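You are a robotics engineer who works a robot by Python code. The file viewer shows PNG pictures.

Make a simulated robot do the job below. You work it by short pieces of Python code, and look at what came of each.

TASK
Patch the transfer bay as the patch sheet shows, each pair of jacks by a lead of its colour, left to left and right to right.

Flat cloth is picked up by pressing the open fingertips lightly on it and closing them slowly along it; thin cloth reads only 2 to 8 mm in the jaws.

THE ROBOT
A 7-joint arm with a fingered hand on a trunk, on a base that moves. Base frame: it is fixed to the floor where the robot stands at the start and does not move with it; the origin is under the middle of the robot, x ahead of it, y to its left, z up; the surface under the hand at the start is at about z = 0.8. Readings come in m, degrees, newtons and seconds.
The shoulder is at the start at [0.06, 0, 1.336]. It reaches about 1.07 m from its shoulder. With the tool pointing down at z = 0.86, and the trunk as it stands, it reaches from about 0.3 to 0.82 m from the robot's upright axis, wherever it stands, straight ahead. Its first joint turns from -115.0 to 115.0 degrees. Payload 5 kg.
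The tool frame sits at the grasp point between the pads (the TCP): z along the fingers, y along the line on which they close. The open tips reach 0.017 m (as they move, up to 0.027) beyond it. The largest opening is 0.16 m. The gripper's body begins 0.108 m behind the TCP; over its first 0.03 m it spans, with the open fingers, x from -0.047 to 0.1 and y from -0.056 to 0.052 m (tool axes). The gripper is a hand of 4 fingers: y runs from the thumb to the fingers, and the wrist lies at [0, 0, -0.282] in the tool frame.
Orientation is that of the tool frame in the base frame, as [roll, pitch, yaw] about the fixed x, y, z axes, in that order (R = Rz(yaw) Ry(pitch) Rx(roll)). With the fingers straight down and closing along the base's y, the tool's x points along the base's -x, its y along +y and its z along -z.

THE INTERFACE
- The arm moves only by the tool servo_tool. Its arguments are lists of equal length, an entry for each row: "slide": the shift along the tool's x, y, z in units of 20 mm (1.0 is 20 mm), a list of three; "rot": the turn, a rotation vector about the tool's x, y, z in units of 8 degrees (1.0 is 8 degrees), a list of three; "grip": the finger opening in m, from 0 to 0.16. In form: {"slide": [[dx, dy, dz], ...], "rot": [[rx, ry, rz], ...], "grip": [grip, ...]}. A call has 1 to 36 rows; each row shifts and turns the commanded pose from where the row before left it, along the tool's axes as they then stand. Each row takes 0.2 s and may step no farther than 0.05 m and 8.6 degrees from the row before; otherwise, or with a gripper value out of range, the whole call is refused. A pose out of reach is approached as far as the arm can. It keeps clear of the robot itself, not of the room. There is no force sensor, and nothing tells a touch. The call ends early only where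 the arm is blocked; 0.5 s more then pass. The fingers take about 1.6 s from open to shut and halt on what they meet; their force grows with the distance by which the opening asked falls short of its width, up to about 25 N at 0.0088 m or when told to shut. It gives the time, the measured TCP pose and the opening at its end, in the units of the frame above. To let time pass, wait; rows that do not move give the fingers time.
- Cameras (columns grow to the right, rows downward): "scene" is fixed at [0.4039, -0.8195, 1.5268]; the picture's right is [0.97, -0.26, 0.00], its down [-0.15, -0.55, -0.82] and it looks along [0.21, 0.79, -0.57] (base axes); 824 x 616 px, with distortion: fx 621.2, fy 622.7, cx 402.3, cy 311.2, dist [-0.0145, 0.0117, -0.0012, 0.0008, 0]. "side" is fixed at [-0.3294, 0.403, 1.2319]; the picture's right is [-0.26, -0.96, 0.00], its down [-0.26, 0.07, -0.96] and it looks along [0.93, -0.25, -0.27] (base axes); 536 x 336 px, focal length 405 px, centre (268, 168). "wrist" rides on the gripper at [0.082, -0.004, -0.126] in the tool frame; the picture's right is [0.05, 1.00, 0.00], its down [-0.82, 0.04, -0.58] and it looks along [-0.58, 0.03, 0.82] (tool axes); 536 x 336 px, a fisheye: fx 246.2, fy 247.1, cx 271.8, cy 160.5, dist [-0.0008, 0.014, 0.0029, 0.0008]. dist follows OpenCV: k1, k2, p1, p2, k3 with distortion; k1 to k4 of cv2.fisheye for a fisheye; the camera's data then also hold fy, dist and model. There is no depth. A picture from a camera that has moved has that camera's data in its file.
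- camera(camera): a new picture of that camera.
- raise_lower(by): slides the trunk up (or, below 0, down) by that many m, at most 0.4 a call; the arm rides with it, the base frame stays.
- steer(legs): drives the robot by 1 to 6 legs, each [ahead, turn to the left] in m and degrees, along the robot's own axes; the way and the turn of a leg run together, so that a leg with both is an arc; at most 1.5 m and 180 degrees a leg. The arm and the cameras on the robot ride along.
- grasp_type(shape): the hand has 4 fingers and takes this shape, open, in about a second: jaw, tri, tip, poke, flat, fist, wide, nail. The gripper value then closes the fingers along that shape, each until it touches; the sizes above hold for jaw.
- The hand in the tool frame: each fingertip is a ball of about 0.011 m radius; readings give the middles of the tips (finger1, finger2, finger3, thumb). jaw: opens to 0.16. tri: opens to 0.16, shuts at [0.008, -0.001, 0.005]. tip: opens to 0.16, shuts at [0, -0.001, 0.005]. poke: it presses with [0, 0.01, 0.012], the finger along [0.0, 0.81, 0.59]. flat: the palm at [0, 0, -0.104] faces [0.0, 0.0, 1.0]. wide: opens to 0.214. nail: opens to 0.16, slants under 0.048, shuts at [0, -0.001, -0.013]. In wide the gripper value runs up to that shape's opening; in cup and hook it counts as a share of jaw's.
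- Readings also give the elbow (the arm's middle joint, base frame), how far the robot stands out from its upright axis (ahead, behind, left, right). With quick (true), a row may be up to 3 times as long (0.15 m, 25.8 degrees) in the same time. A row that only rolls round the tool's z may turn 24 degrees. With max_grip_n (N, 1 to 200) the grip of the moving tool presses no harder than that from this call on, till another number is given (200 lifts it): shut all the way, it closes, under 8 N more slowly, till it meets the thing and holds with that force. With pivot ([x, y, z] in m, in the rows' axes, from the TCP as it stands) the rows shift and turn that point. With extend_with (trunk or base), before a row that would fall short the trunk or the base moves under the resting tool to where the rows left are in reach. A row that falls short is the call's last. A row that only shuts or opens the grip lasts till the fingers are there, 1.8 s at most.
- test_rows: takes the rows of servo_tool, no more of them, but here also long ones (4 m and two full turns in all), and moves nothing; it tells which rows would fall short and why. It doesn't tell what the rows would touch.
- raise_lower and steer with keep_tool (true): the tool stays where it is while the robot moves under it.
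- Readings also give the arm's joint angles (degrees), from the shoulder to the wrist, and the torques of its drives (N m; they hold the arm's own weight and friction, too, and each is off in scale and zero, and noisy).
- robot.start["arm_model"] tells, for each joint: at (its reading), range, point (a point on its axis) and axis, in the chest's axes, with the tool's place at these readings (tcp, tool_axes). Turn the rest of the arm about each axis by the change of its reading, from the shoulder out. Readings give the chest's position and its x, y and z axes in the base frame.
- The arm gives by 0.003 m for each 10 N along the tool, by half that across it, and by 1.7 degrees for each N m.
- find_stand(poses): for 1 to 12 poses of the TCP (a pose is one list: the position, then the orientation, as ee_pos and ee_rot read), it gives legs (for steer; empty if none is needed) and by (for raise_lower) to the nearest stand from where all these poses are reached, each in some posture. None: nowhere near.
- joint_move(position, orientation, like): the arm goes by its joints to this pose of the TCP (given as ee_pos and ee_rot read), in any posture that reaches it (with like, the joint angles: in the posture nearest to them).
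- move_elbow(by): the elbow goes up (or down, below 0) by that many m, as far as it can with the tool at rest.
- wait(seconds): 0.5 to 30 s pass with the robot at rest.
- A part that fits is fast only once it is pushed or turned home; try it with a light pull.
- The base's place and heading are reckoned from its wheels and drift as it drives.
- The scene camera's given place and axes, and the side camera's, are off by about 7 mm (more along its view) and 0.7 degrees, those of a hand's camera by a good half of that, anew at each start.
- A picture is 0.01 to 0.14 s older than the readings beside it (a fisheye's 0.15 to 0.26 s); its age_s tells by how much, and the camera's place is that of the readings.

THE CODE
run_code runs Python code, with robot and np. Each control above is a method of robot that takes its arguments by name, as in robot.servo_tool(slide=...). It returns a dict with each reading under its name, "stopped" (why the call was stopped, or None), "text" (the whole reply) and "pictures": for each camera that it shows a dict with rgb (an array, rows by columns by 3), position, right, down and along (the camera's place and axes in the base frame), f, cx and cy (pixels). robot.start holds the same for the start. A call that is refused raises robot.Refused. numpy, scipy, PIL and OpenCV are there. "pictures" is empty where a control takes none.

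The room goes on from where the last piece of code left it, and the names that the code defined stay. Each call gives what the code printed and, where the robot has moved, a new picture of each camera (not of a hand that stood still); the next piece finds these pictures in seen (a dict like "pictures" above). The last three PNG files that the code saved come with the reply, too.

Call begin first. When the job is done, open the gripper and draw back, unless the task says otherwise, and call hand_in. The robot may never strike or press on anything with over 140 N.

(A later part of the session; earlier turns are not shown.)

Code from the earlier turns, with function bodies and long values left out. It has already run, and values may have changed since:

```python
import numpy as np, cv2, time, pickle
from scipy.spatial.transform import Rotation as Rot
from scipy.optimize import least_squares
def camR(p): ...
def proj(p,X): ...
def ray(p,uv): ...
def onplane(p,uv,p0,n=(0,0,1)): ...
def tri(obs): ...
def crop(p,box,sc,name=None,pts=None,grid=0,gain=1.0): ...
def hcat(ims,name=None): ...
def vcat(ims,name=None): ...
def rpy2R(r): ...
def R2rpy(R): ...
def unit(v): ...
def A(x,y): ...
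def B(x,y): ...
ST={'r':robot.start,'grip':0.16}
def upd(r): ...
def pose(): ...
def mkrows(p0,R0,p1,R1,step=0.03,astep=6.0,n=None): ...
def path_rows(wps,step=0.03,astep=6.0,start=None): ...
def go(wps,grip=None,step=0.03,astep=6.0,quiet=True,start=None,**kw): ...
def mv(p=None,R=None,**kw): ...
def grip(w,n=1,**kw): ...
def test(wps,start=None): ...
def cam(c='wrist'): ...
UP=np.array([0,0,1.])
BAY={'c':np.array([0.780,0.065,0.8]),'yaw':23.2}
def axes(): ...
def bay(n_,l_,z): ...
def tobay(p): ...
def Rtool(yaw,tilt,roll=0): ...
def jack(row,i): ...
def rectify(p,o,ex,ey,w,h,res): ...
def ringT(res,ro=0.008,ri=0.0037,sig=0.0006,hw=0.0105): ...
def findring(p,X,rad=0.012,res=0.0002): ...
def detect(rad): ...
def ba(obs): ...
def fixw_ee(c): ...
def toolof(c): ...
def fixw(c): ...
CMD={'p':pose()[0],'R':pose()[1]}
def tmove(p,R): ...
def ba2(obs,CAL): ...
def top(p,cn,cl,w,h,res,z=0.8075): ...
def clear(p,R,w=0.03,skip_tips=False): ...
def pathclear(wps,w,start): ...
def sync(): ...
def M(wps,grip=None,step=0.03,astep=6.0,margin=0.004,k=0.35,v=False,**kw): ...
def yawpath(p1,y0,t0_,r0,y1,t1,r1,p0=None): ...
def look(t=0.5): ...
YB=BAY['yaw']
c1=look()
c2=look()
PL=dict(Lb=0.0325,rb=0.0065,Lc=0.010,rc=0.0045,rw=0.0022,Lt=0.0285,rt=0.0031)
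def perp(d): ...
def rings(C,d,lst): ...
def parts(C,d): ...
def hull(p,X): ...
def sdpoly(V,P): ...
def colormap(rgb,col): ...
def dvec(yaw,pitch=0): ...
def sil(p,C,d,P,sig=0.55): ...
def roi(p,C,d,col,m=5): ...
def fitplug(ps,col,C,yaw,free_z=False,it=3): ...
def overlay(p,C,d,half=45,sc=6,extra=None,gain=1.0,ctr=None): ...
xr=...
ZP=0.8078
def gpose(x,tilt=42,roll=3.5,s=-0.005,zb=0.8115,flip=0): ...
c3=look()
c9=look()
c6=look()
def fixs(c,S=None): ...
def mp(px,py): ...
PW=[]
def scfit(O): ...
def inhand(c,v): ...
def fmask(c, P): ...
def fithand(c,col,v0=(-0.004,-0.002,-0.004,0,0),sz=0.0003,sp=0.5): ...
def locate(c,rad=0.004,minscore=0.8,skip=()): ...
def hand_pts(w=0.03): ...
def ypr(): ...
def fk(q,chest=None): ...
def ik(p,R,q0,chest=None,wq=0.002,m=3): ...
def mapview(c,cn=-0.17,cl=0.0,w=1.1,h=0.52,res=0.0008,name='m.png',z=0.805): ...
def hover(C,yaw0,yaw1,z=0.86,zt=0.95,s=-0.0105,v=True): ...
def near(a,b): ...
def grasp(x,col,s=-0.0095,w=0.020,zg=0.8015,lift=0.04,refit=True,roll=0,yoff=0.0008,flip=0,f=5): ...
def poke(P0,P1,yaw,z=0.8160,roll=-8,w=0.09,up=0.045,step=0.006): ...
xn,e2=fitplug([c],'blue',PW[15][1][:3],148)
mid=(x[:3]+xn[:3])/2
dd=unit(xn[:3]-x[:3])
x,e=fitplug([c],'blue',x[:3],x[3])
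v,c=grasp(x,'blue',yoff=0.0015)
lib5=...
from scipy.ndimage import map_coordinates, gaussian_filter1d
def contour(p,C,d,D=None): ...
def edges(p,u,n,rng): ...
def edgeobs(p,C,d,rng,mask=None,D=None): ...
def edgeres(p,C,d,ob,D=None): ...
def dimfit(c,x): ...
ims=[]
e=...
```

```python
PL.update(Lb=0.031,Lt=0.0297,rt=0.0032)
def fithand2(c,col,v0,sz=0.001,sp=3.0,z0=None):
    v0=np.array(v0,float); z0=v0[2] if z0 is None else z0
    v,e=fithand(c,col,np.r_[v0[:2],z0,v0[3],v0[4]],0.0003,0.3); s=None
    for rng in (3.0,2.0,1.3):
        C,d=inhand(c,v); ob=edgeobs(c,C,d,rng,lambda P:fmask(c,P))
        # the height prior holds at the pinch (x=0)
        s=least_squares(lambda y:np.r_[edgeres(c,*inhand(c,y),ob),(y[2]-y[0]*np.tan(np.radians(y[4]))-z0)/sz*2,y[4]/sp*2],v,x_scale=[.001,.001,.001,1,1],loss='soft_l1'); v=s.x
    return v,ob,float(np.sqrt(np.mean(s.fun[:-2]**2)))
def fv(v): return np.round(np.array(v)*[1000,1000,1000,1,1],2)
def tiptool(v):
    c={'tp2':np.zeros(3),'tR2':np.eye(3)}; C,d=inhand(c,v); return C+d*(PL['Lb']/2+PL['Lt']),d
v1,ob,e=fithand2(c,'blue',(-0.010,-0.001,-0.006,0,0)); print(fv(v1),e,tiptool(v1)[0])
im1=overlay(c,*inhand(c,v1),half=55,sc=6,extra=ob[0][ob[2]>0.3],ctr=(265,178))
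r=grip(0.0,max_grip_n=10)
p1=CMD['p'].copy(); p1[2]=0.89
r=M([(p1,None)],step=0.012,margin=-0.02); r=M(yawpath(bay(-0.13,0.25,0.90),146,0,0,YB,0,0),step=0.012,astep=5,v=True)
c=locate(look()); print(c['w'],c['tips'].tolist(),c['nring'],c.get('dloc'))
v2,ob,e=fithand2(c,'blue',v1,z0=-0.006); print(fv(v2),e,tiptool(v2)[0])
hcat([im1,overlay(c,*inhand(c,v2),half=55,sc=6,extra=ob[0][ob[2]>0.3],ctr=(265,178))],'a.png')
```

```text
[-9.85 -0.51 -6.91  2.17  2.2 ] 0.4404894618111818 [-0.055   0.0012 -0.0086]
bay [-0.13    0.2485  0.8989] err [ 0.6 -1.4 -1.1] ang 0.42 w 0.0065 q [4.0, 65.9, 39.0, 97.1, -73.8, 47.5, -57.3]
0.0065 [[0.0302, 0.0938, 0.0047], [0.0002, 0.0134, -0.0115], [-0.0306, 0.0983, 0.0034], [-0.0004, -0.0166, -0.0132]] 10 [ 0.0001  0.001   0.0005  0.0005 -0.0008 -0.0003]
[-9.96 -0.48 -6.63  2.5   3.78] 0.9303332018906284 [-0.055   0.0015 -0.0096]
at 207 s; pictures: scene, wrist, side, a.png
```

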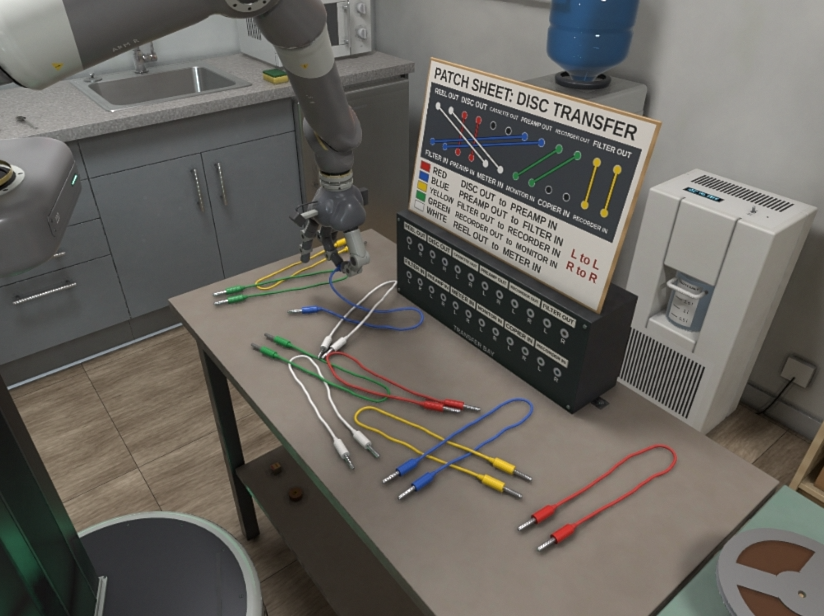

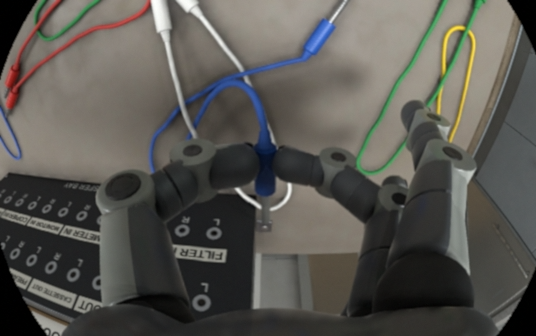

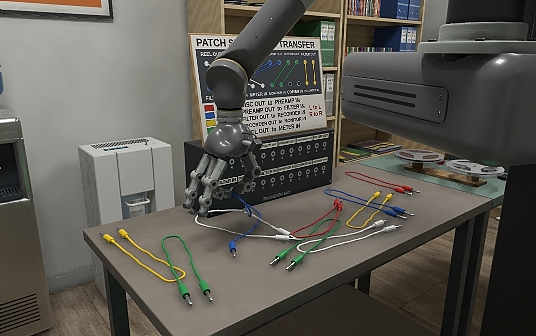

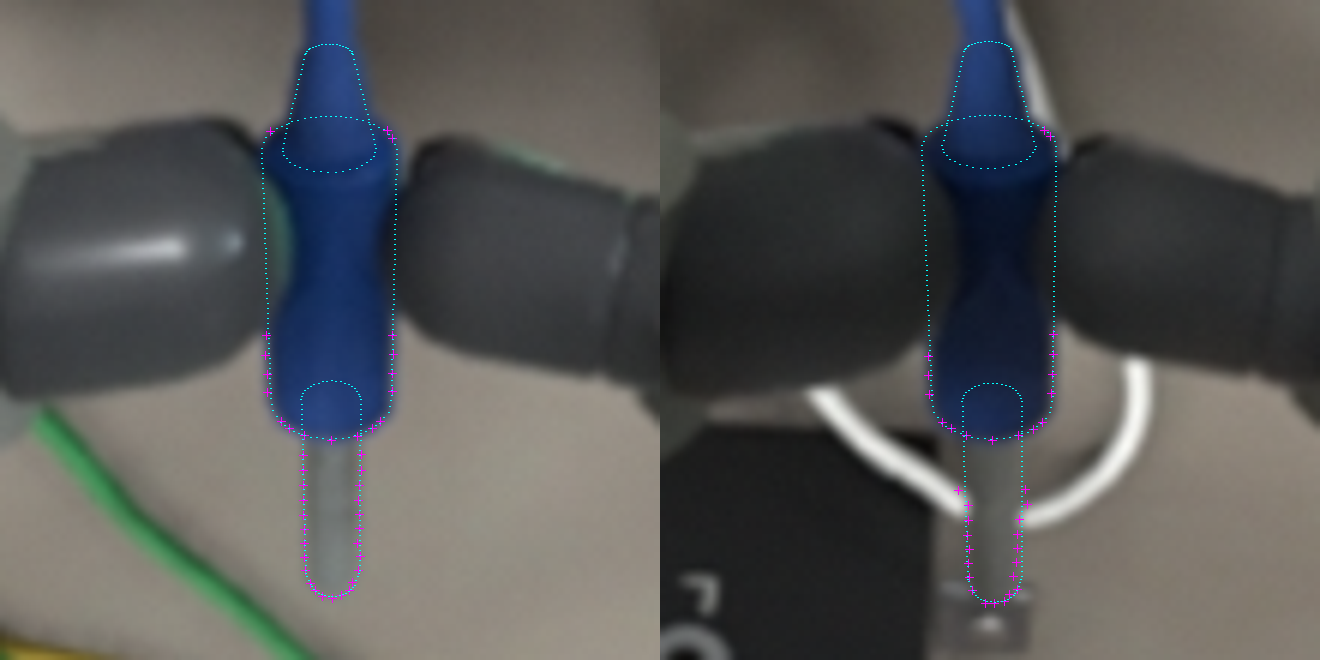

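```python
r=M([(bay(-0.14,0.17,0.90),Rtool(-25,0))],step=0.012,astep=5,v=True)
c=locate(look()); print(c['nring'],c.get('dloc')); s_=fixs(cam('scene'))
v3,ob,e=fithand2(c,'blue',v2,z0=-0.006); print(fv(v3),e,tiptool(v3)[0])
C,d=inhand(c,v3); o2=edgeobs(s_,C,d,1.5); 
hcat([overlay(c,C,d,half=55,sc=6,extra=ob[0][ob[2]>0.3],ctr=(265,178)),overlay(s_,C,d,half=22,sc=15,extra=o2[0][o2[2]>0.3])],'a.png')
print(proj(s_,[C,C+[0,0,0.001]]))
```

```text
bay [-0.1409  0.1698  0.8982] err [-0.8 -0.6 -1.8] ang 0.33 w 0.0065 q [9.4, 63.3, 34.4, 98.6, -67.8, 43.6, -18.4]
8 [-0.0008 -0.0001 -0.0005 -0.      0.0006  0.0005]
[-10.32  -0.36  -6.44   1.36   2.55] 0.465824530338254 [-0.0555  0.0007 -0.0085]
[[364.6838 286.7217]
 [364.6668 286.2729]]
at 210 s; pictures: scene, wrist, side, a.png
```

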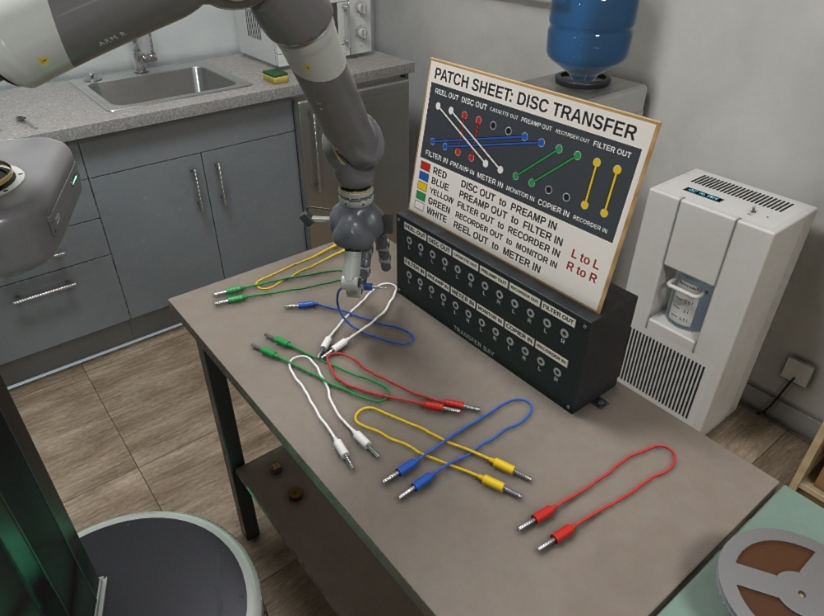

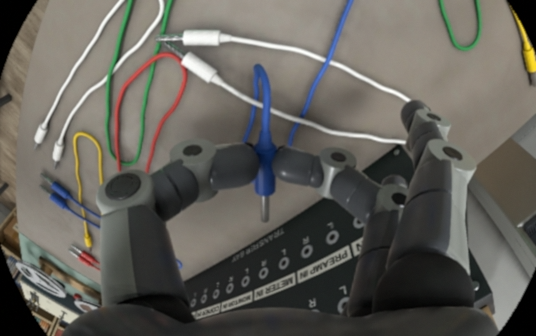

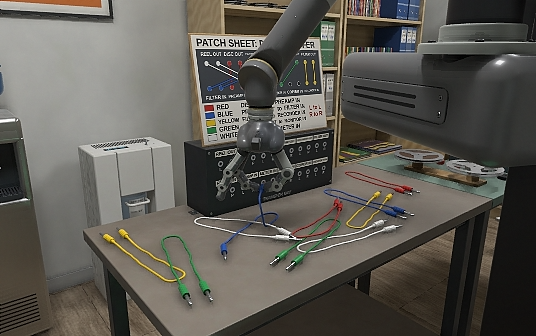

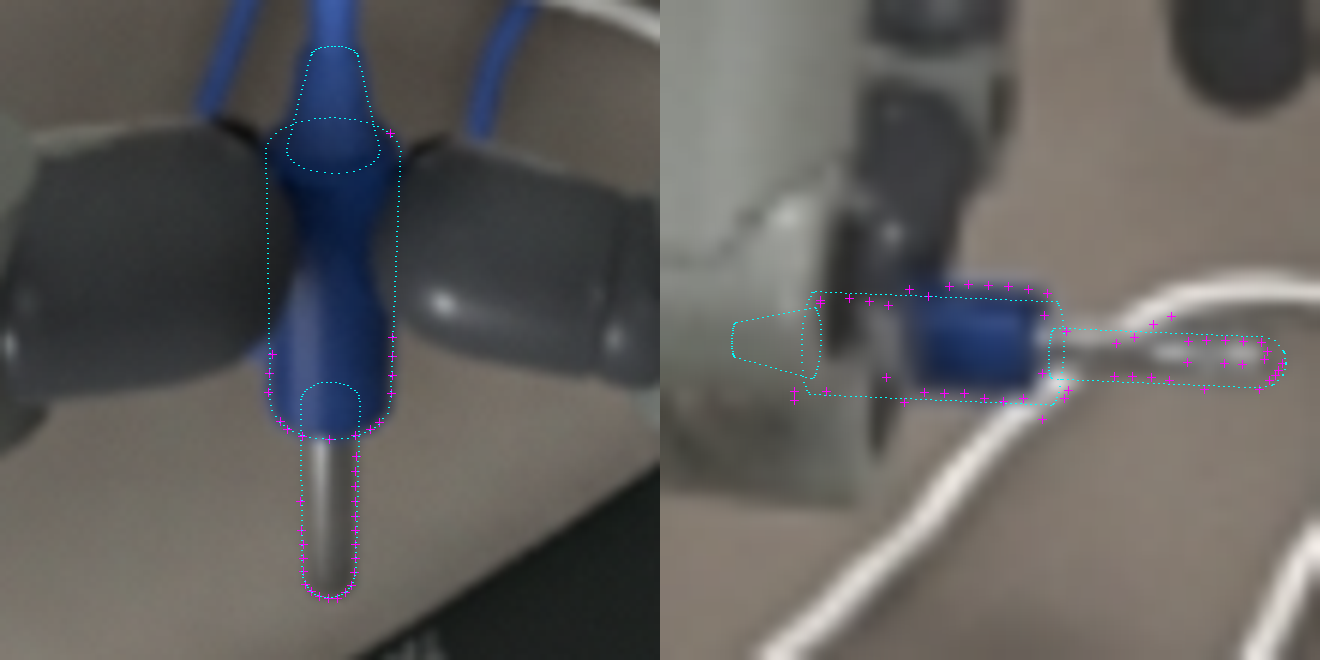

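```python
def tipworld(c,v):
    C,d=inhand(c,v); return C+d*(PL['Lb']/2+PL['Lt']),d
def Rins(tilt,roll,yaw=0):
    """hand before the bay: roll about the jack axis, then tilt back and yaw (fingers' side back) in the hand's own axes"""
    R=Rtool(BAY['yaw'],0,roll); return R@Rot.from_rotvec([0,np.radians(tilt),0]).as_matrix()@Rot.from_rotvec([0,0,-np.radians(yaw)]).as_matrix()
print(np.abs(Rins(10,15)-Rtool(YB,10,15)).max(), tobay(BAY['c']+Rins(0,0,10)@[0,0.1,0]))
def rel(dp,R=None,**kw):
    kw.setdefault('k',0); kw.setdefault('margin',None); kw.setdefault('step',0.006); return M([(CMD['p']+dp,R)],**kw)
def bvec(n_,l_,z): n,l=axes(); return n*n_+l*l_+UP*z
def state(col,v,J,z0,sz=0.0007,sp=3.0,t=0.5):
    c=locate(look(t)); v,ob,e=fithand2(c,col,v,z0=z0,sz=sz,sp=sp); T,d=tipworld(c,v); n,l=axes(); E=np.array([(T-J)@n,(T-J)@l,(T-J)[2]])
    print('tip n,l,z',np.round(E*1000,1),'dir l,z %.1f %.1f'%(np.degrees(np.arcsin(d@l)),np.degrees(np.arcsin(d[2]))),'v',fv(v),'e %.2f rings %d w %.4f'%(e,c['nring'],c['w']),'lag',np.round(1000*np.array([(CMD['p']-c['tp2'])@a for a in (n,l,UP)]),1))
    c['ob']=ob; c['v']=v; c['E']=E; return c
def show(c,J,half=60,sc=4,gain=1.5):
    return overlay(c,*inhand(c,c['v']),half=half,sc=sc,extra=proj(c,J),ctr=(265,190),gain=gain)
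J=jack('B',1); Z0=-0.0075
v=np.array([-0.0093,-0.0005,-0.0078,1.8,2.2]); Tt,dt=tiptool(v)
R=Rins(1.5,0,1.8); print(R@dt,axes()[0])
r=M([(J+bvec(-0.05,0,0.005)-R@Tt,R),(J+bvec(-0.008,0,0)-R@Tt,R)],step=0.01,astep=5,v=True,k=0.5)
cs=[]
for i in range(3):
    c=state('blue',v,J,Z0); v=c['v']; cs.append(c)
    if np.abs(c['E'][1:]).max()<0.0004: break
    rel(bvec(-0.007-c['E'][0],-c['E'][1],-c['E'][2]))
hcat([show(c,J) for c in cs],'a.png'); print(clear(*pose(),0.005))
```

```text
0.33546251899304125 [-0.0174  0.0985  0.8   ]
[0.8946 0.4467 0.0123] [0.9209 0.3897 0.    ]
bay [-0.063   0.1948  0.8569] err [-0.1 -0.7 -1.1] ang 0.45 w 0.0065 q [4.2, 76.7, 38.9, 77.3, -71.2, 56.0, -76.6]
tip n,l,z [-8.7 -2.4 -0.8] dir l,z 1.0 -0.1 v [-9.74  0.34 -7.68 -0.44  1.44] e 0.99 rings 6 w 0.0065 lag [ 1.   0.9 -0.5]
tip n,l,z [-6.7 -0.3 -1.6] dir l,z 0.9 -1.9 v [-9.96  0.39 -7.48 -0.52 -0.33] e 0.83 rings 5 w 0.0065 lag [ 1.   1.2 -0.5]
tip n,l,z [-6.9  0.   1.6] dir l,z 1.9 -1.1 v [-9.67 -0.04 -7.7   0.41  0.47] e 1.04 rings 6 w 0.0065 lag [ 0.5  1.5 -1.2]
[0.0424 0.0122 0.0278]
at 216 s; pictures: scene, wrist, side, a.png
```

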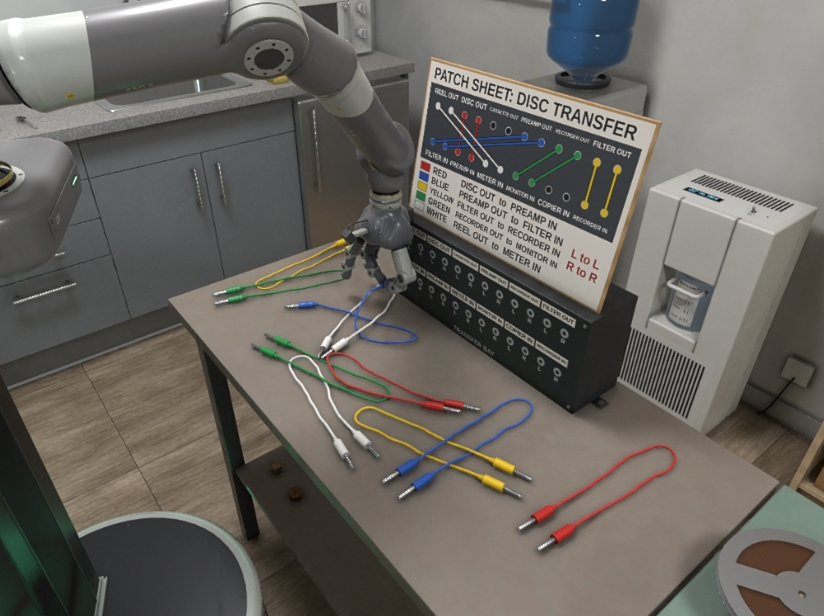

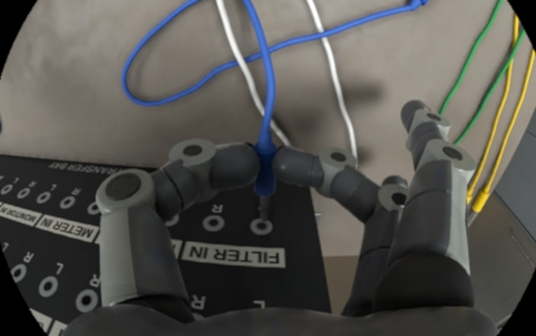

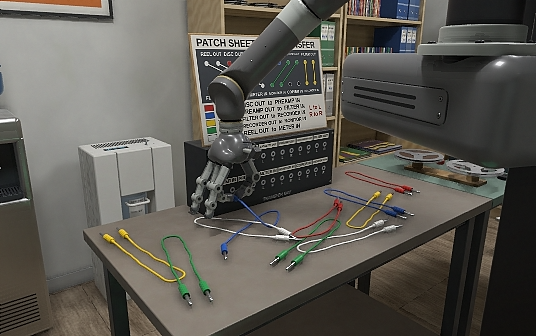

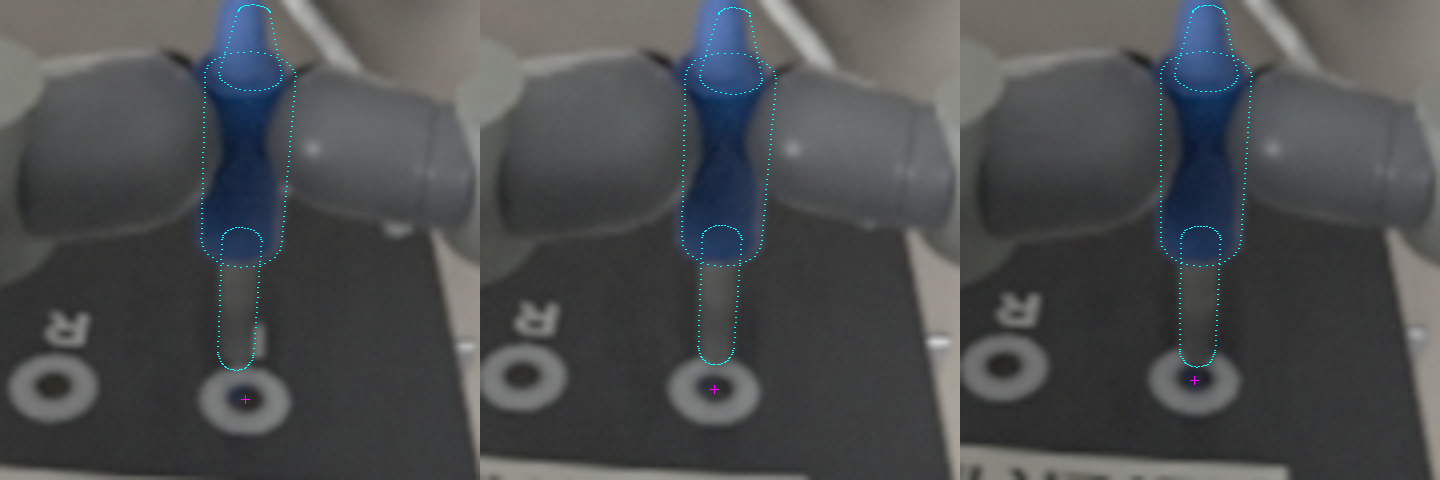

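```python
def Rins(tilt,roll,yaw=0):
    return Rtool(BAY['yaw'],tilt,roll)@Rot.from_rotvec([0,0,-np.radians(yaw)]).as_matrix()
_contour=contour
def contour(p,C,d,D=None):
    D=PL if D is None else D; u,n,K=_contour(p,C,d,D); h=D['Lb']/2; X=[];N=[]
    for t in np.linspace(0.3,0.9,5):
        s=-h-t*D['Lc']; a=unit(np.cross(d,C+d*s-p['position']))
        for g in (1,-1): X.append(C+d*s+g*a*(0.0046-0.0019*t+D.get('dc',0))); N.append(g*a)
    X=np.array(X); u2=proj(p,X); n2=proj(p,X+np.array(N)*0.0005)-u2
    return np.r_[u,u2],np.r_[n,n2/np.linalg.norm(n2,axis=1,keepdims=True)],np.r_[K,[5]*10]
def edgeobs(p,C,d,rng,mask=None,D=None):
    u,n,K=contour(p,C,d,D); q,g=edges(p,u,n,rng); w=np.clip((g-2.5)/7,0,1)
    if mask is not None: w=w*~mask(u)
    return q,n,w*np.array([1,0.8,1.2,1,0.7,1])[K]
def fithand2(c,col,v0,sz=0.001,sp=3.0,z0=None,hold=False):
    v0=np.array(v0,float); z0=v0[2] if z0 is None else z0
    v=v0.copy() if hold else fithand(c,col,np.r_[v0[:2],z0,v0[3],v0[4]],0.0003,0.3)[0]
    y=np.r_[v,0,0]
    def DD(y): return dict(PL,dc=y[5],rt=PL['rt']+y[6])
    def pri(y):
        if hold: return np.r_[(y[0]-v0[0])/0.0005,(y[2]-v0[2])/0.00005,(y[4]-v0[4])/0.05,y[5]/0.0003,y[6]/0.0002]
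        return np.r_[(y[2]-y[0]*np.tan(np.radians(y[4]))-z0)/sz*2,y[4]/sp*2,0,y[5]/0.0003,y[6]/0.0002]
    for rng in (3.0,2.0,1.3):
        C,d=inhand(c,y[:5]); ob=edgeobs(c,C,d,rng,lambda P:fmask(c,P),DD(y))
        s=least_squares(lambda y:np.r_[edgeres(c,*inhand(c,y[:5]),ob,DD(y)),pri(y)],y,x_scale=[.001,.001,.001,1,1,.001,.001],loss='cauchy',f_scale=1.5); y=s.x
    return y[:5],ob,float(np.sqrt(np.mean(s.fun[:-5]**2)))
def state(col,v,J,t=0.5,hold=True,**kw):
    c=locate(look(t)); v,ob,e=fithand2(c,col,v,hold=hold,**kw); T,d=tipworld(c,v); n,l=axes(); E=np.array([(T-J)@n,(T-J)@l,(T-J)[2]])
    print('tip n,l,z',np.round(E*1000,1),'dir l,z %.1f %.1f'%(np.degrees(np.arcsin(d@l)),np.degrees(np.arcsin(d[2]))),'v',fv(v),'e %.2f rings %d w %.4f'%(e,c['nring'],c['w']),'lag',np.round(1000*np.array([(CMD['p']-c['tp2'])@a for a in (n,l,UP)]),1))
    c['ob']=ob; c['v']=v; c['E']=E; return c
v=np.array([-0.0093,-0.0005,-0.0078,1.5,2.2])
for c in cs: w_,ob,e=fithand2(c,'blue',v,hold=True); print(fv(w_),e,tiptool(w_)[0])
v=w_; Tt,dt=tiptool(v); R=Rins(2,0,-1)
r=M([(J+bvec(-0.008,0,0)-R@Tt,R)],step=0.01,astep=3,v=True,k=0)
cs=[]
for i in range(3):
    c=state('blue',v,J); cs.append(c)
    if np.abs(c['E'][1:]).max()<0.0004: break
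    rel(bvec(-0.006-c['E'][0],-c['E'][1],-c['E'][2]))
hcat([show(c,J) for c in cs],'a.png'); print(clear(*pose(),0.005))
```

```text
[-9.28 -0.47 -7.8   1.02  2.2 ] 1.2709058962497066 [-0.0544  0.0003 -0.0095]
[-8.65 -0.63 -7.79  0.88  2.19] 1.5854955946922333 [-0.0538  0.0001 -0.0095]
[-9.09 -0.53 -7.8   1.09  2.19] 1.3051266552544178 [-0.0542  0.0003 -0.0095]
bay [-0.0621  0.1987  0.8542] err [-0.3 -0.1 -0.5] ang 0.12 w 0.0065 q [4.4, 75.4, 37.9, 81.0, -73.0, 49.7, -68.0]
tip n,l,z [-7.9 -0.1  0.1] dir l,z -0.1 4.3 v [-8.97 -0.58 -7.8   0.9   2.19] e 1.37 rings 7 w 0.0065 lag [-0.3 -0.1  0. ]
[0.0371 0.0192 0.0359]
at 218 s; pictures: scene, wrist, side, a.png
```

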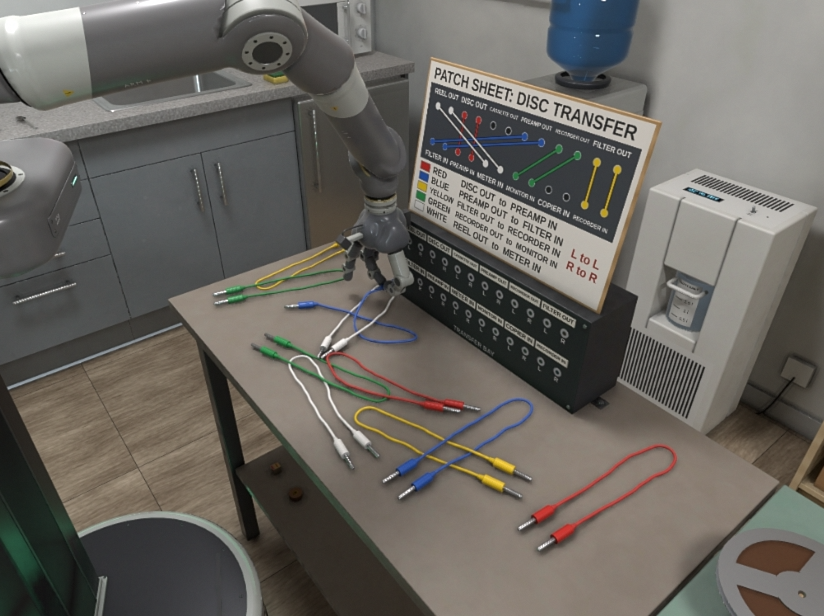

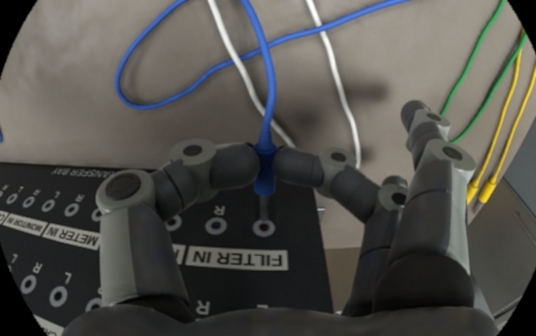

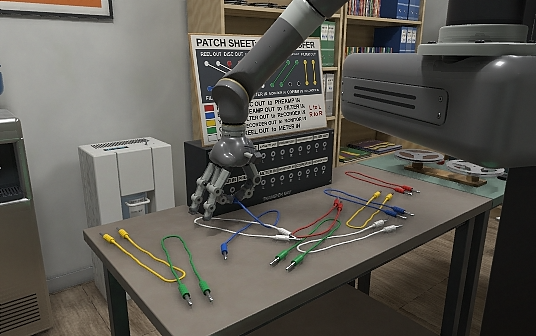

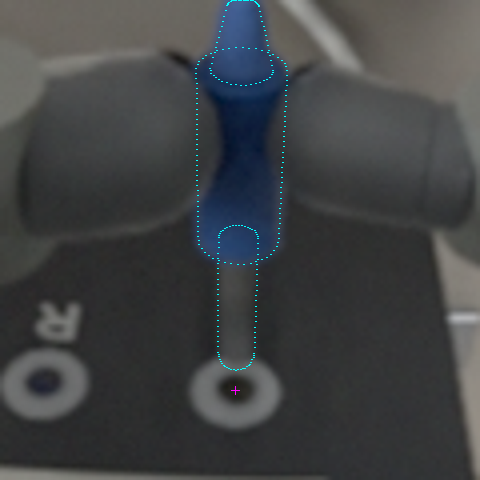

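```python
cs=[]
for dn in (0.006,0.003,0.003,0.003):
    r=rel(bvec(dn,0,0),step=0.002); c=state('blue',v,J); cs.append(c); print('   tq',r['joint torques'])
hcat([crop(c,(225,130,305,255),4.5,pts=proj(c,J),gain=1.6) for c in cs],'a.png'); print(clear(*pose(),0.005))
```

```text
tip n,l,z [-0.5  0.   0.1] dir l,z 0.2 4.3 v [-9.03 -0.57 -7.79  1.1   2.18] e 1.33 rings 5 w 0.0065 lag [-1.6  0.  -0. ]
   tq [-1.99, -30.33, 8.45, -6.69, -0.26, -0.12, -0.16]
tip n,l,z [2.3 0.  0.8] dir l,z 0.2 4.3 v [-9.26 -0.54 -7.8   1.12  2.19] e 1.20 rings 5 w 0.0065 lag [-1.2  0.1 -0.7]
   tq [-1.31, -30.38, 8.52, -6.42, -0.2, -0.13, -0.14]
tip n,l,z [4.4 0.1 0.5] dir l,z 0.1 4.3 v [-9.44 -0.55 -7.8   0.99  2.18] e 1.37 rings 6 w 0.0065 lag [-0.  -0.1 -0.5]
   tq [-1.44, -30.68, 8.43, -6.52, -0.17, -0.1, -0.15]
tip n,l,z [7.8 0.3 0.4] dir l,z 0.2 4.3 v [-9.99 -0.43 -7.81  1.17  2.21] e 1.41 rings 6 w 0.0065 lag [ 0.1 -0.1 -0.2]
   tq [-1.32, -31.1, 8.6, -6.26, -0.23, -0.21, -0.1]
[0.0368 0.0039 0.0208]
at 223 s; pictures: scene, wrist, side, a.png
```

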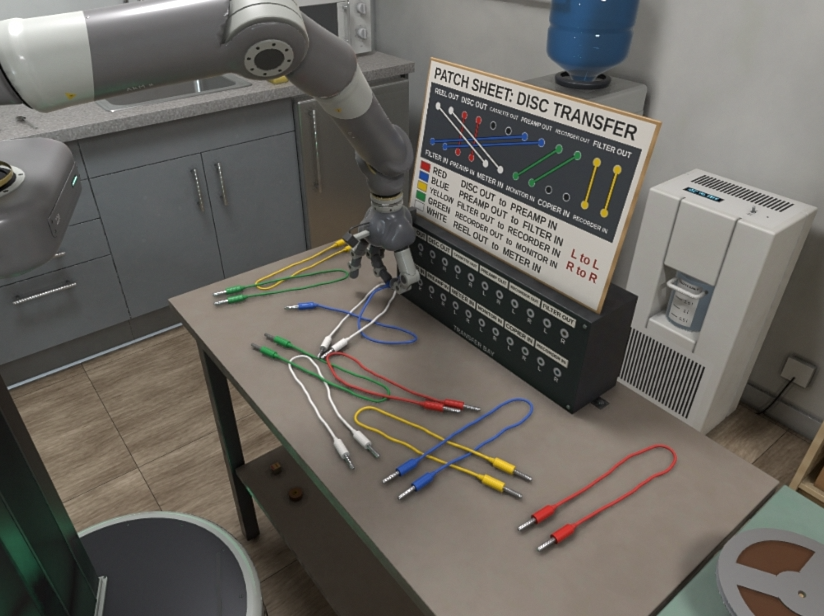

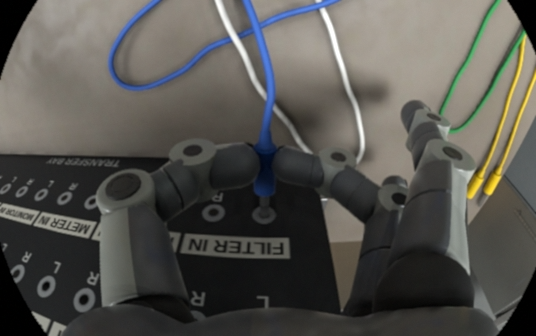

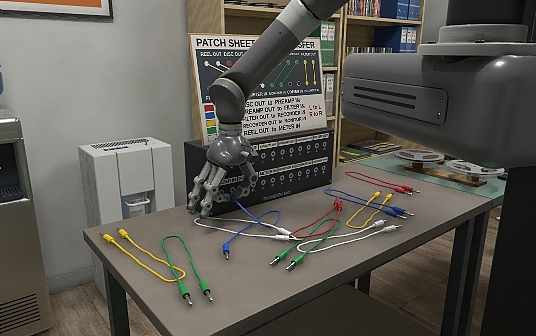

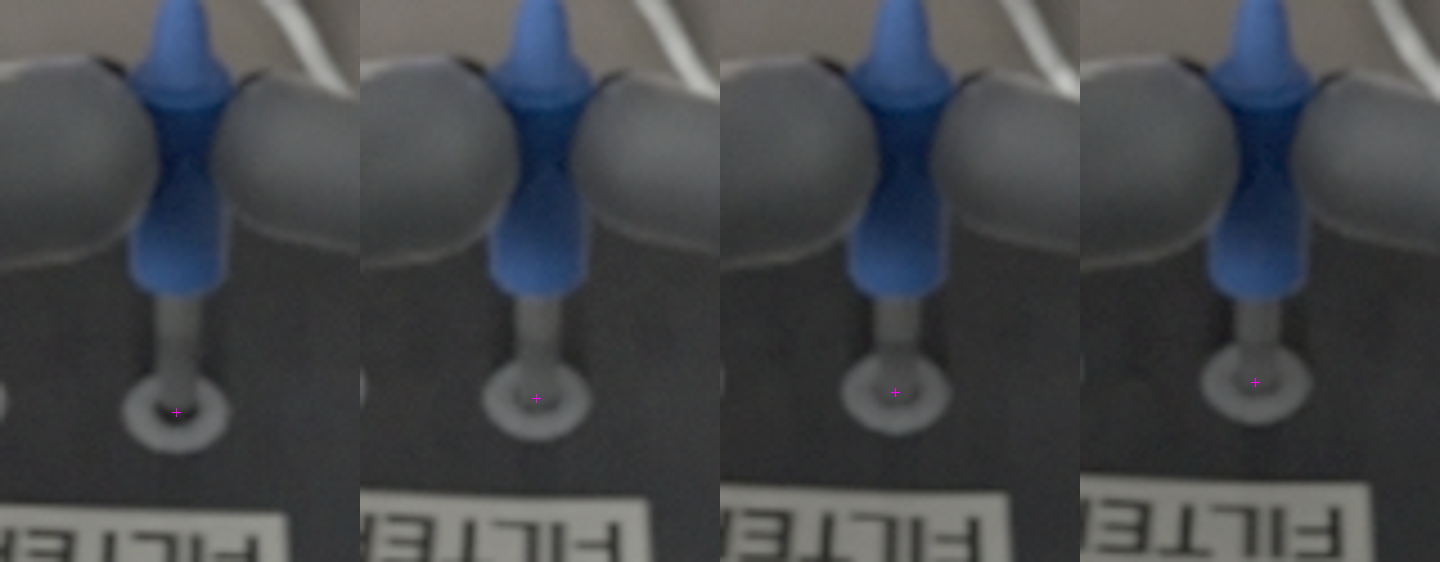

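```python
PINCH=np.array([0,-0.0005,-0.0075]); L=0.0543
def ipose(J,depth,tilt,roll,yaw,dz=0,dl=0):
    R=Rins(tilt,roll,yaw); return J+bvec(depth-L,dl,dz)-R@PINCH,R
print(tobay(CMD['p']+CMD['R']@PINCH)-tobay(J))
cs=[]
for dep,th,dz in [(0.010,5,-0.003),(0.014,8,-0.0015),(0.019,11,-0.0005),(0.024,14,0)]:
    p,R=ipose(J,dep,th,0,-1,dz); print(clear(p,R,0.005))
    r=M([(p,R)],step=0.002,astep=1.5,k=0,margin=0.001); c=state('blue',v,J,hold=False,z0=Z0,sz=0.0007,sp=10); v=c['v']; cs.append(c); print('   tq',r['joint torques'],c['tips'][[1,3]].tolist())
hcat([crop(c,(225,130,305,255),4.5,pts=proj(c,J),gain=1.6) for c in cs],'a.png')
```

```text
[-0.0472  0.0001 -0.0039]
[0.0372 0.0066 0.0254]
tip n,l,z [9.3 0.3 0.4] dir l,z 0.2 3.6 v [-8.95 -0.4  -7.52  1.3  -1.16] e 1.11 rings 6 w 0.0065 lag [ 0.5 -0.2  0.3]
   tq [-1.71, -31.4, 8.74, -8.11, -0.61, -0.98, -0.13] [[0.0002, 0.0134, -0.0115], [-0.0004, -0.0166, -0.0132]]
[0.0373 0.0082 0.0265]
tip n,l,z [8.7 0.  0.7] dir l,z -0.1 2.2 v [-6.06 -0.63 -7.04  0.92 -5.87] e 0.86 rings 5 w 0.0060 lag [ 2.2 -0.4 -0. ]
   tq [-2.11, -33.08, 9.56, -9.05, -0.95, -1.73, -0.2] [[-0.0006, 0.0118, -0.0114], [-0.0004, -0.0166, -0.0132]]
[0.0369 0.0088 0.0263]
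tip n,l,z [ 9.4 -0.   0.4] dir l,z -0.2 1.3 v [-0.68 -0.57 -7.61  0.7  -9.74] e 1.25 rings 5 w 0.0058 lag [ 1.1 -0.2  0.4]
   tq [-1.42, -33.08, 9.35, -10.03, -1.14, -1.95, -0.08] [[-0.0006, 0.0127, -0.0116], [-0.0004, -0.0166, -0.0132]]
[0.0361 0.0089 0.0266]
tip n,l,z [7.8 0.4 1.3] dir l,z -0.1 0.4 v [  6.31  -0.41  -9.1    0.61 -13.54] e 1.15 rings 5 w 0.0057 lag [ 0.6 -0.3 -1. ]
   tq [-0.4, -31.53, 8.15, -7.81, -0.82, -1.09, -0.09] [[-0.0006, 0.0127, -0.0116], [-0.0004, -0.0166, -0.0132]]
at 229 s; pictures: scene, wrist, side, a.png
```

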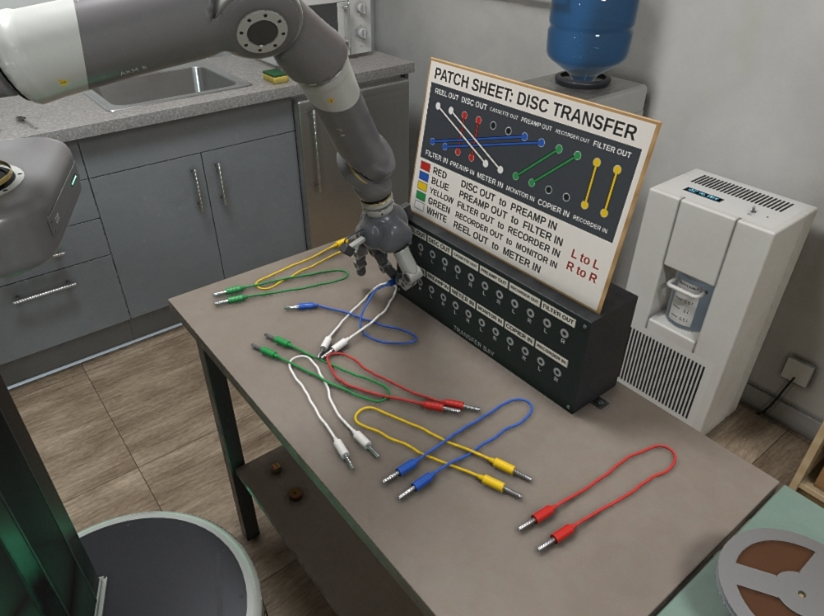

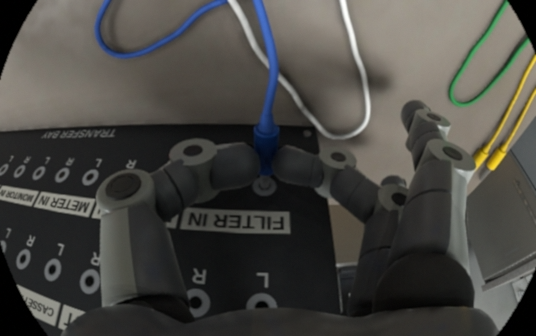

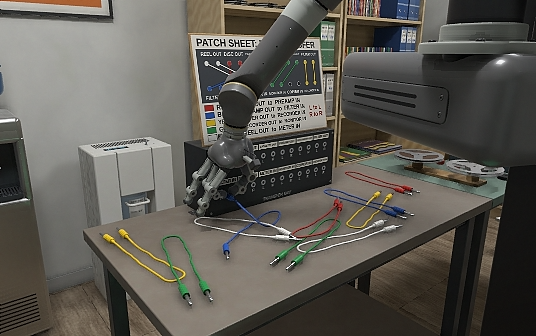

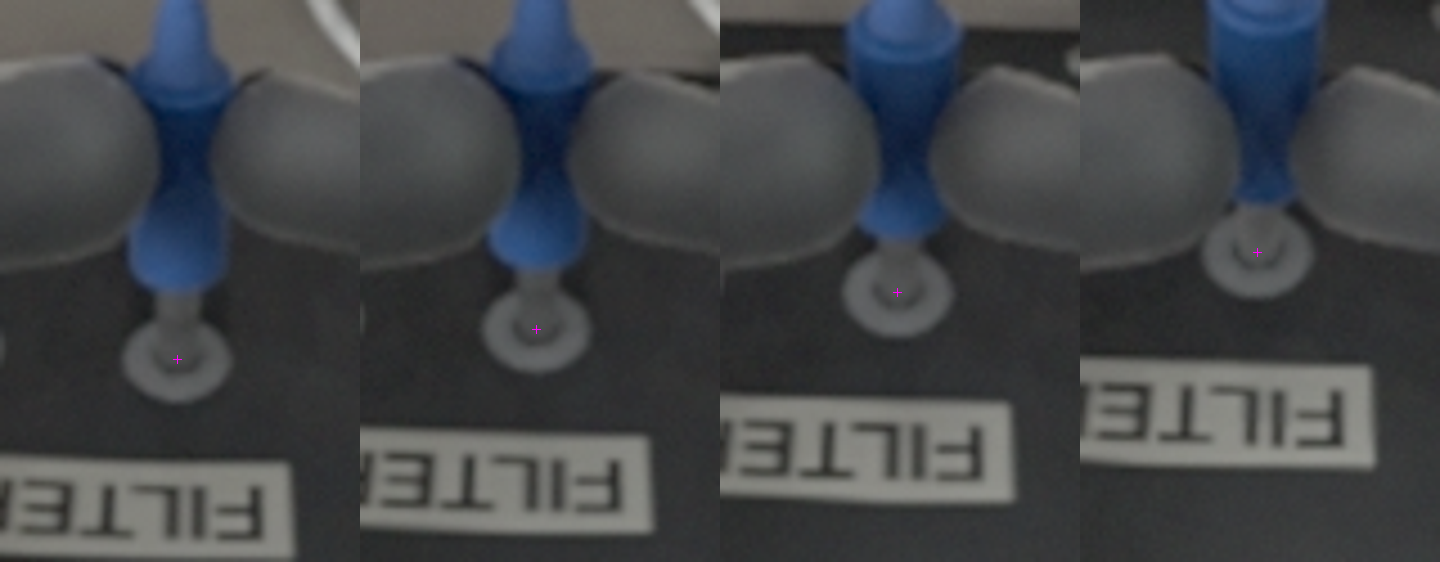

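```python
cs=[]
def st(**kw):
    global v
    c=state('blue',v,J,hold=False,z0=Z0,sz=0.0007,sp=30); v=c['v']; cs.append(c); print('   tq',ST['r']['joint torques'],c['tips'][[1,3]].tolist()); return c
p,R=ipose(J,0.0225,13,0,-1,0); M([(p,R)],step=0.002,astep=1,k=0,margin=0.001); st()
grip(0.0,2,max_grip_n=20); st()
for dn in (0.003,0.003):
    rel(bvec(dn,0,0),step=0.0015); st()
print(clear(*pose(),0.005))
hcat([crop(c,(225,110,305,235),4.5,pts=proj(c,J),gain=1.6) for c in cs],'a.png')
```

```text
tip n,l,z [7.9 0.3 0.9] dir l,z 0.4 -0.9 v [  6.28  -0.45  -9.44   1.1  -14.12] e 0.99 rings 6 w 0.0057 lag [-1.1  0.2 -1.2]
   tq [0.27, -30.61, 6.4, -7.38, -0.66, -0.26, -0.03] [[-0.0006, 0.0127, -0.0116], [-0.0004, -0.0166, -0.0132]]
tip n,l,z [6.  0.3 2.2] dir l,z 0.5 -2.4 v [  7.53  -0.32 -12.15   1.12 -15.64] e 0.82 rings 6 w 0.0047 lag [-1.   0.3 -1.4]
   tq [0.52, -30.55, 6.16, -6.97, -0.65, -0.21, 0.0] [[-0.0003, 0.0132, -0.0113], [-0.0005, -0.0156, -0.0134]]
tip n,l,z [5.4 0.1 2.6] dir l,z 0.3 -2.6 v [  8.35  -0.4  -13.17   0.95 -15.76] e 0.97 rings 5 w 0.0046 lag [ 1.6  0.3 -1. ]
   tq [0.63, -32.47, 7.27, -9.73, -1.22, -1.25, 0.03] [[-0.0003, 0.0132, -0.0113], [-0.0005, -0.0156, -0.0134]]
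tip n,l,z [6.5 0.1 2.4] dir l,z 0.2 -3.1 v [  9.42  -0.47 -13.58   1.03 -16.18] e 0.91 rings 5 w 0.0046 lag [ 2.2  0.2 -1. ]
   tq [-0.22, -32.67, 8.08, -10.43, -1.3, -1.65, -0.01] [[-0.0003, 0.0132, -0.0113], [-0.0005, -0.0156, -0.0134]]
[0.0378 0.0049 0.0221]
at 234 s; pictures: scene, wrist, side, a.png
```

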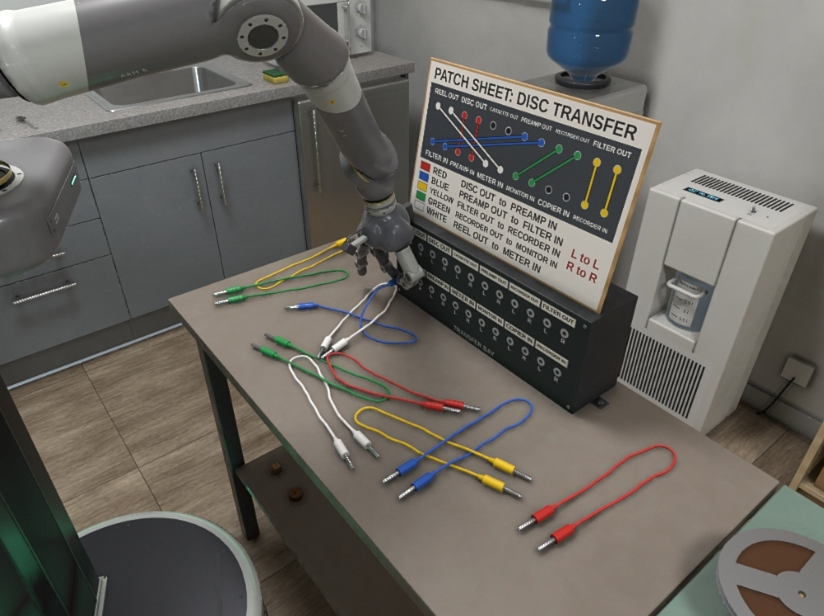

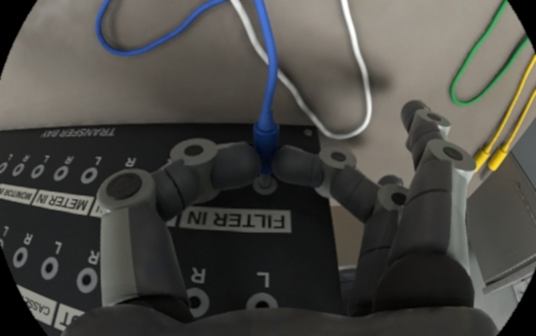

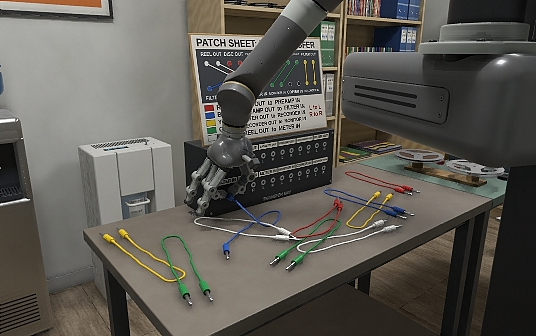

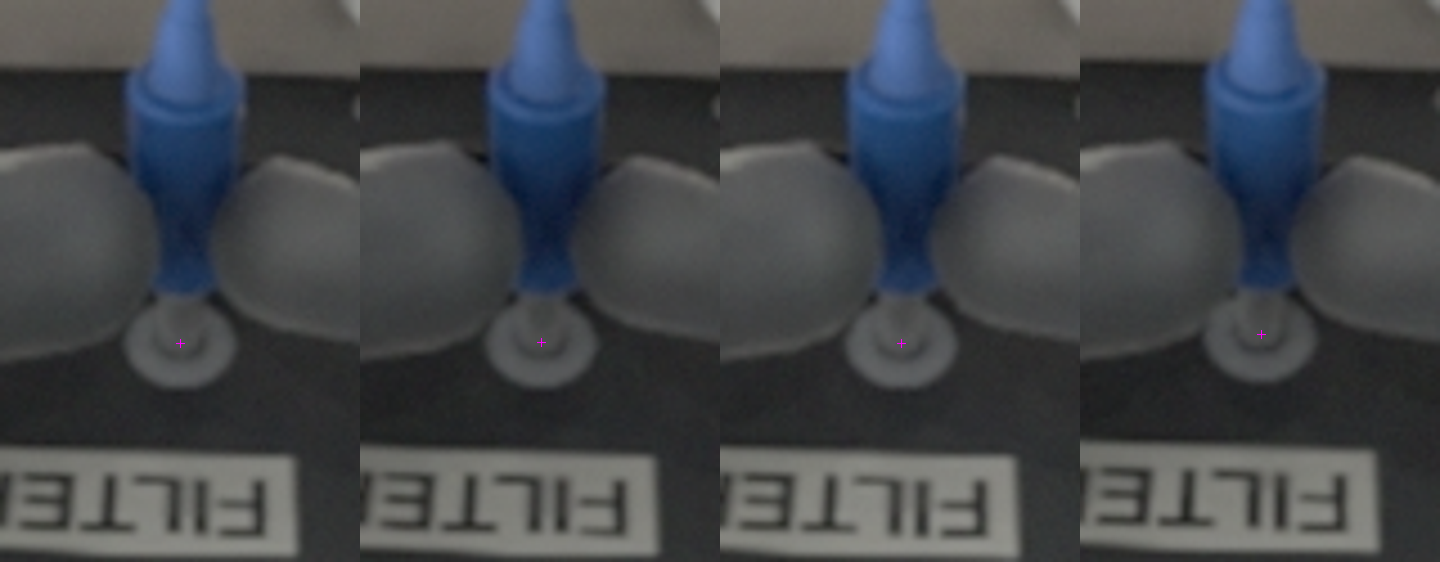

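```python
rel(bvec(-0.002,0,0),step=0.002); ca=locate(look())
r=grip(0.022,max_grip_n=200); cb=locate(look(1.5)); print(cb['w'],cb['tips'].tolist(),r['joint torques'])
cc=locate(look(3))
hcat([crop(c,(205,100,325,225),4,pts=proj(c,J),gain=1.6) for c in (ca,cb,cc)],'a.png')
```

```text
0.0221 [[0.029, 0.1233, -0.0131], [-0.0003, 0.0223, -0.0114], [-0.03, 0.1244, -0.0149], [0.0006, -0.0242, -0.0149]] [-1.62, -30.21, 7.99, -6.0, -0.42, -0.45, -0.02]
at 241 s; pictures: scene, wrist, side, a.png
```

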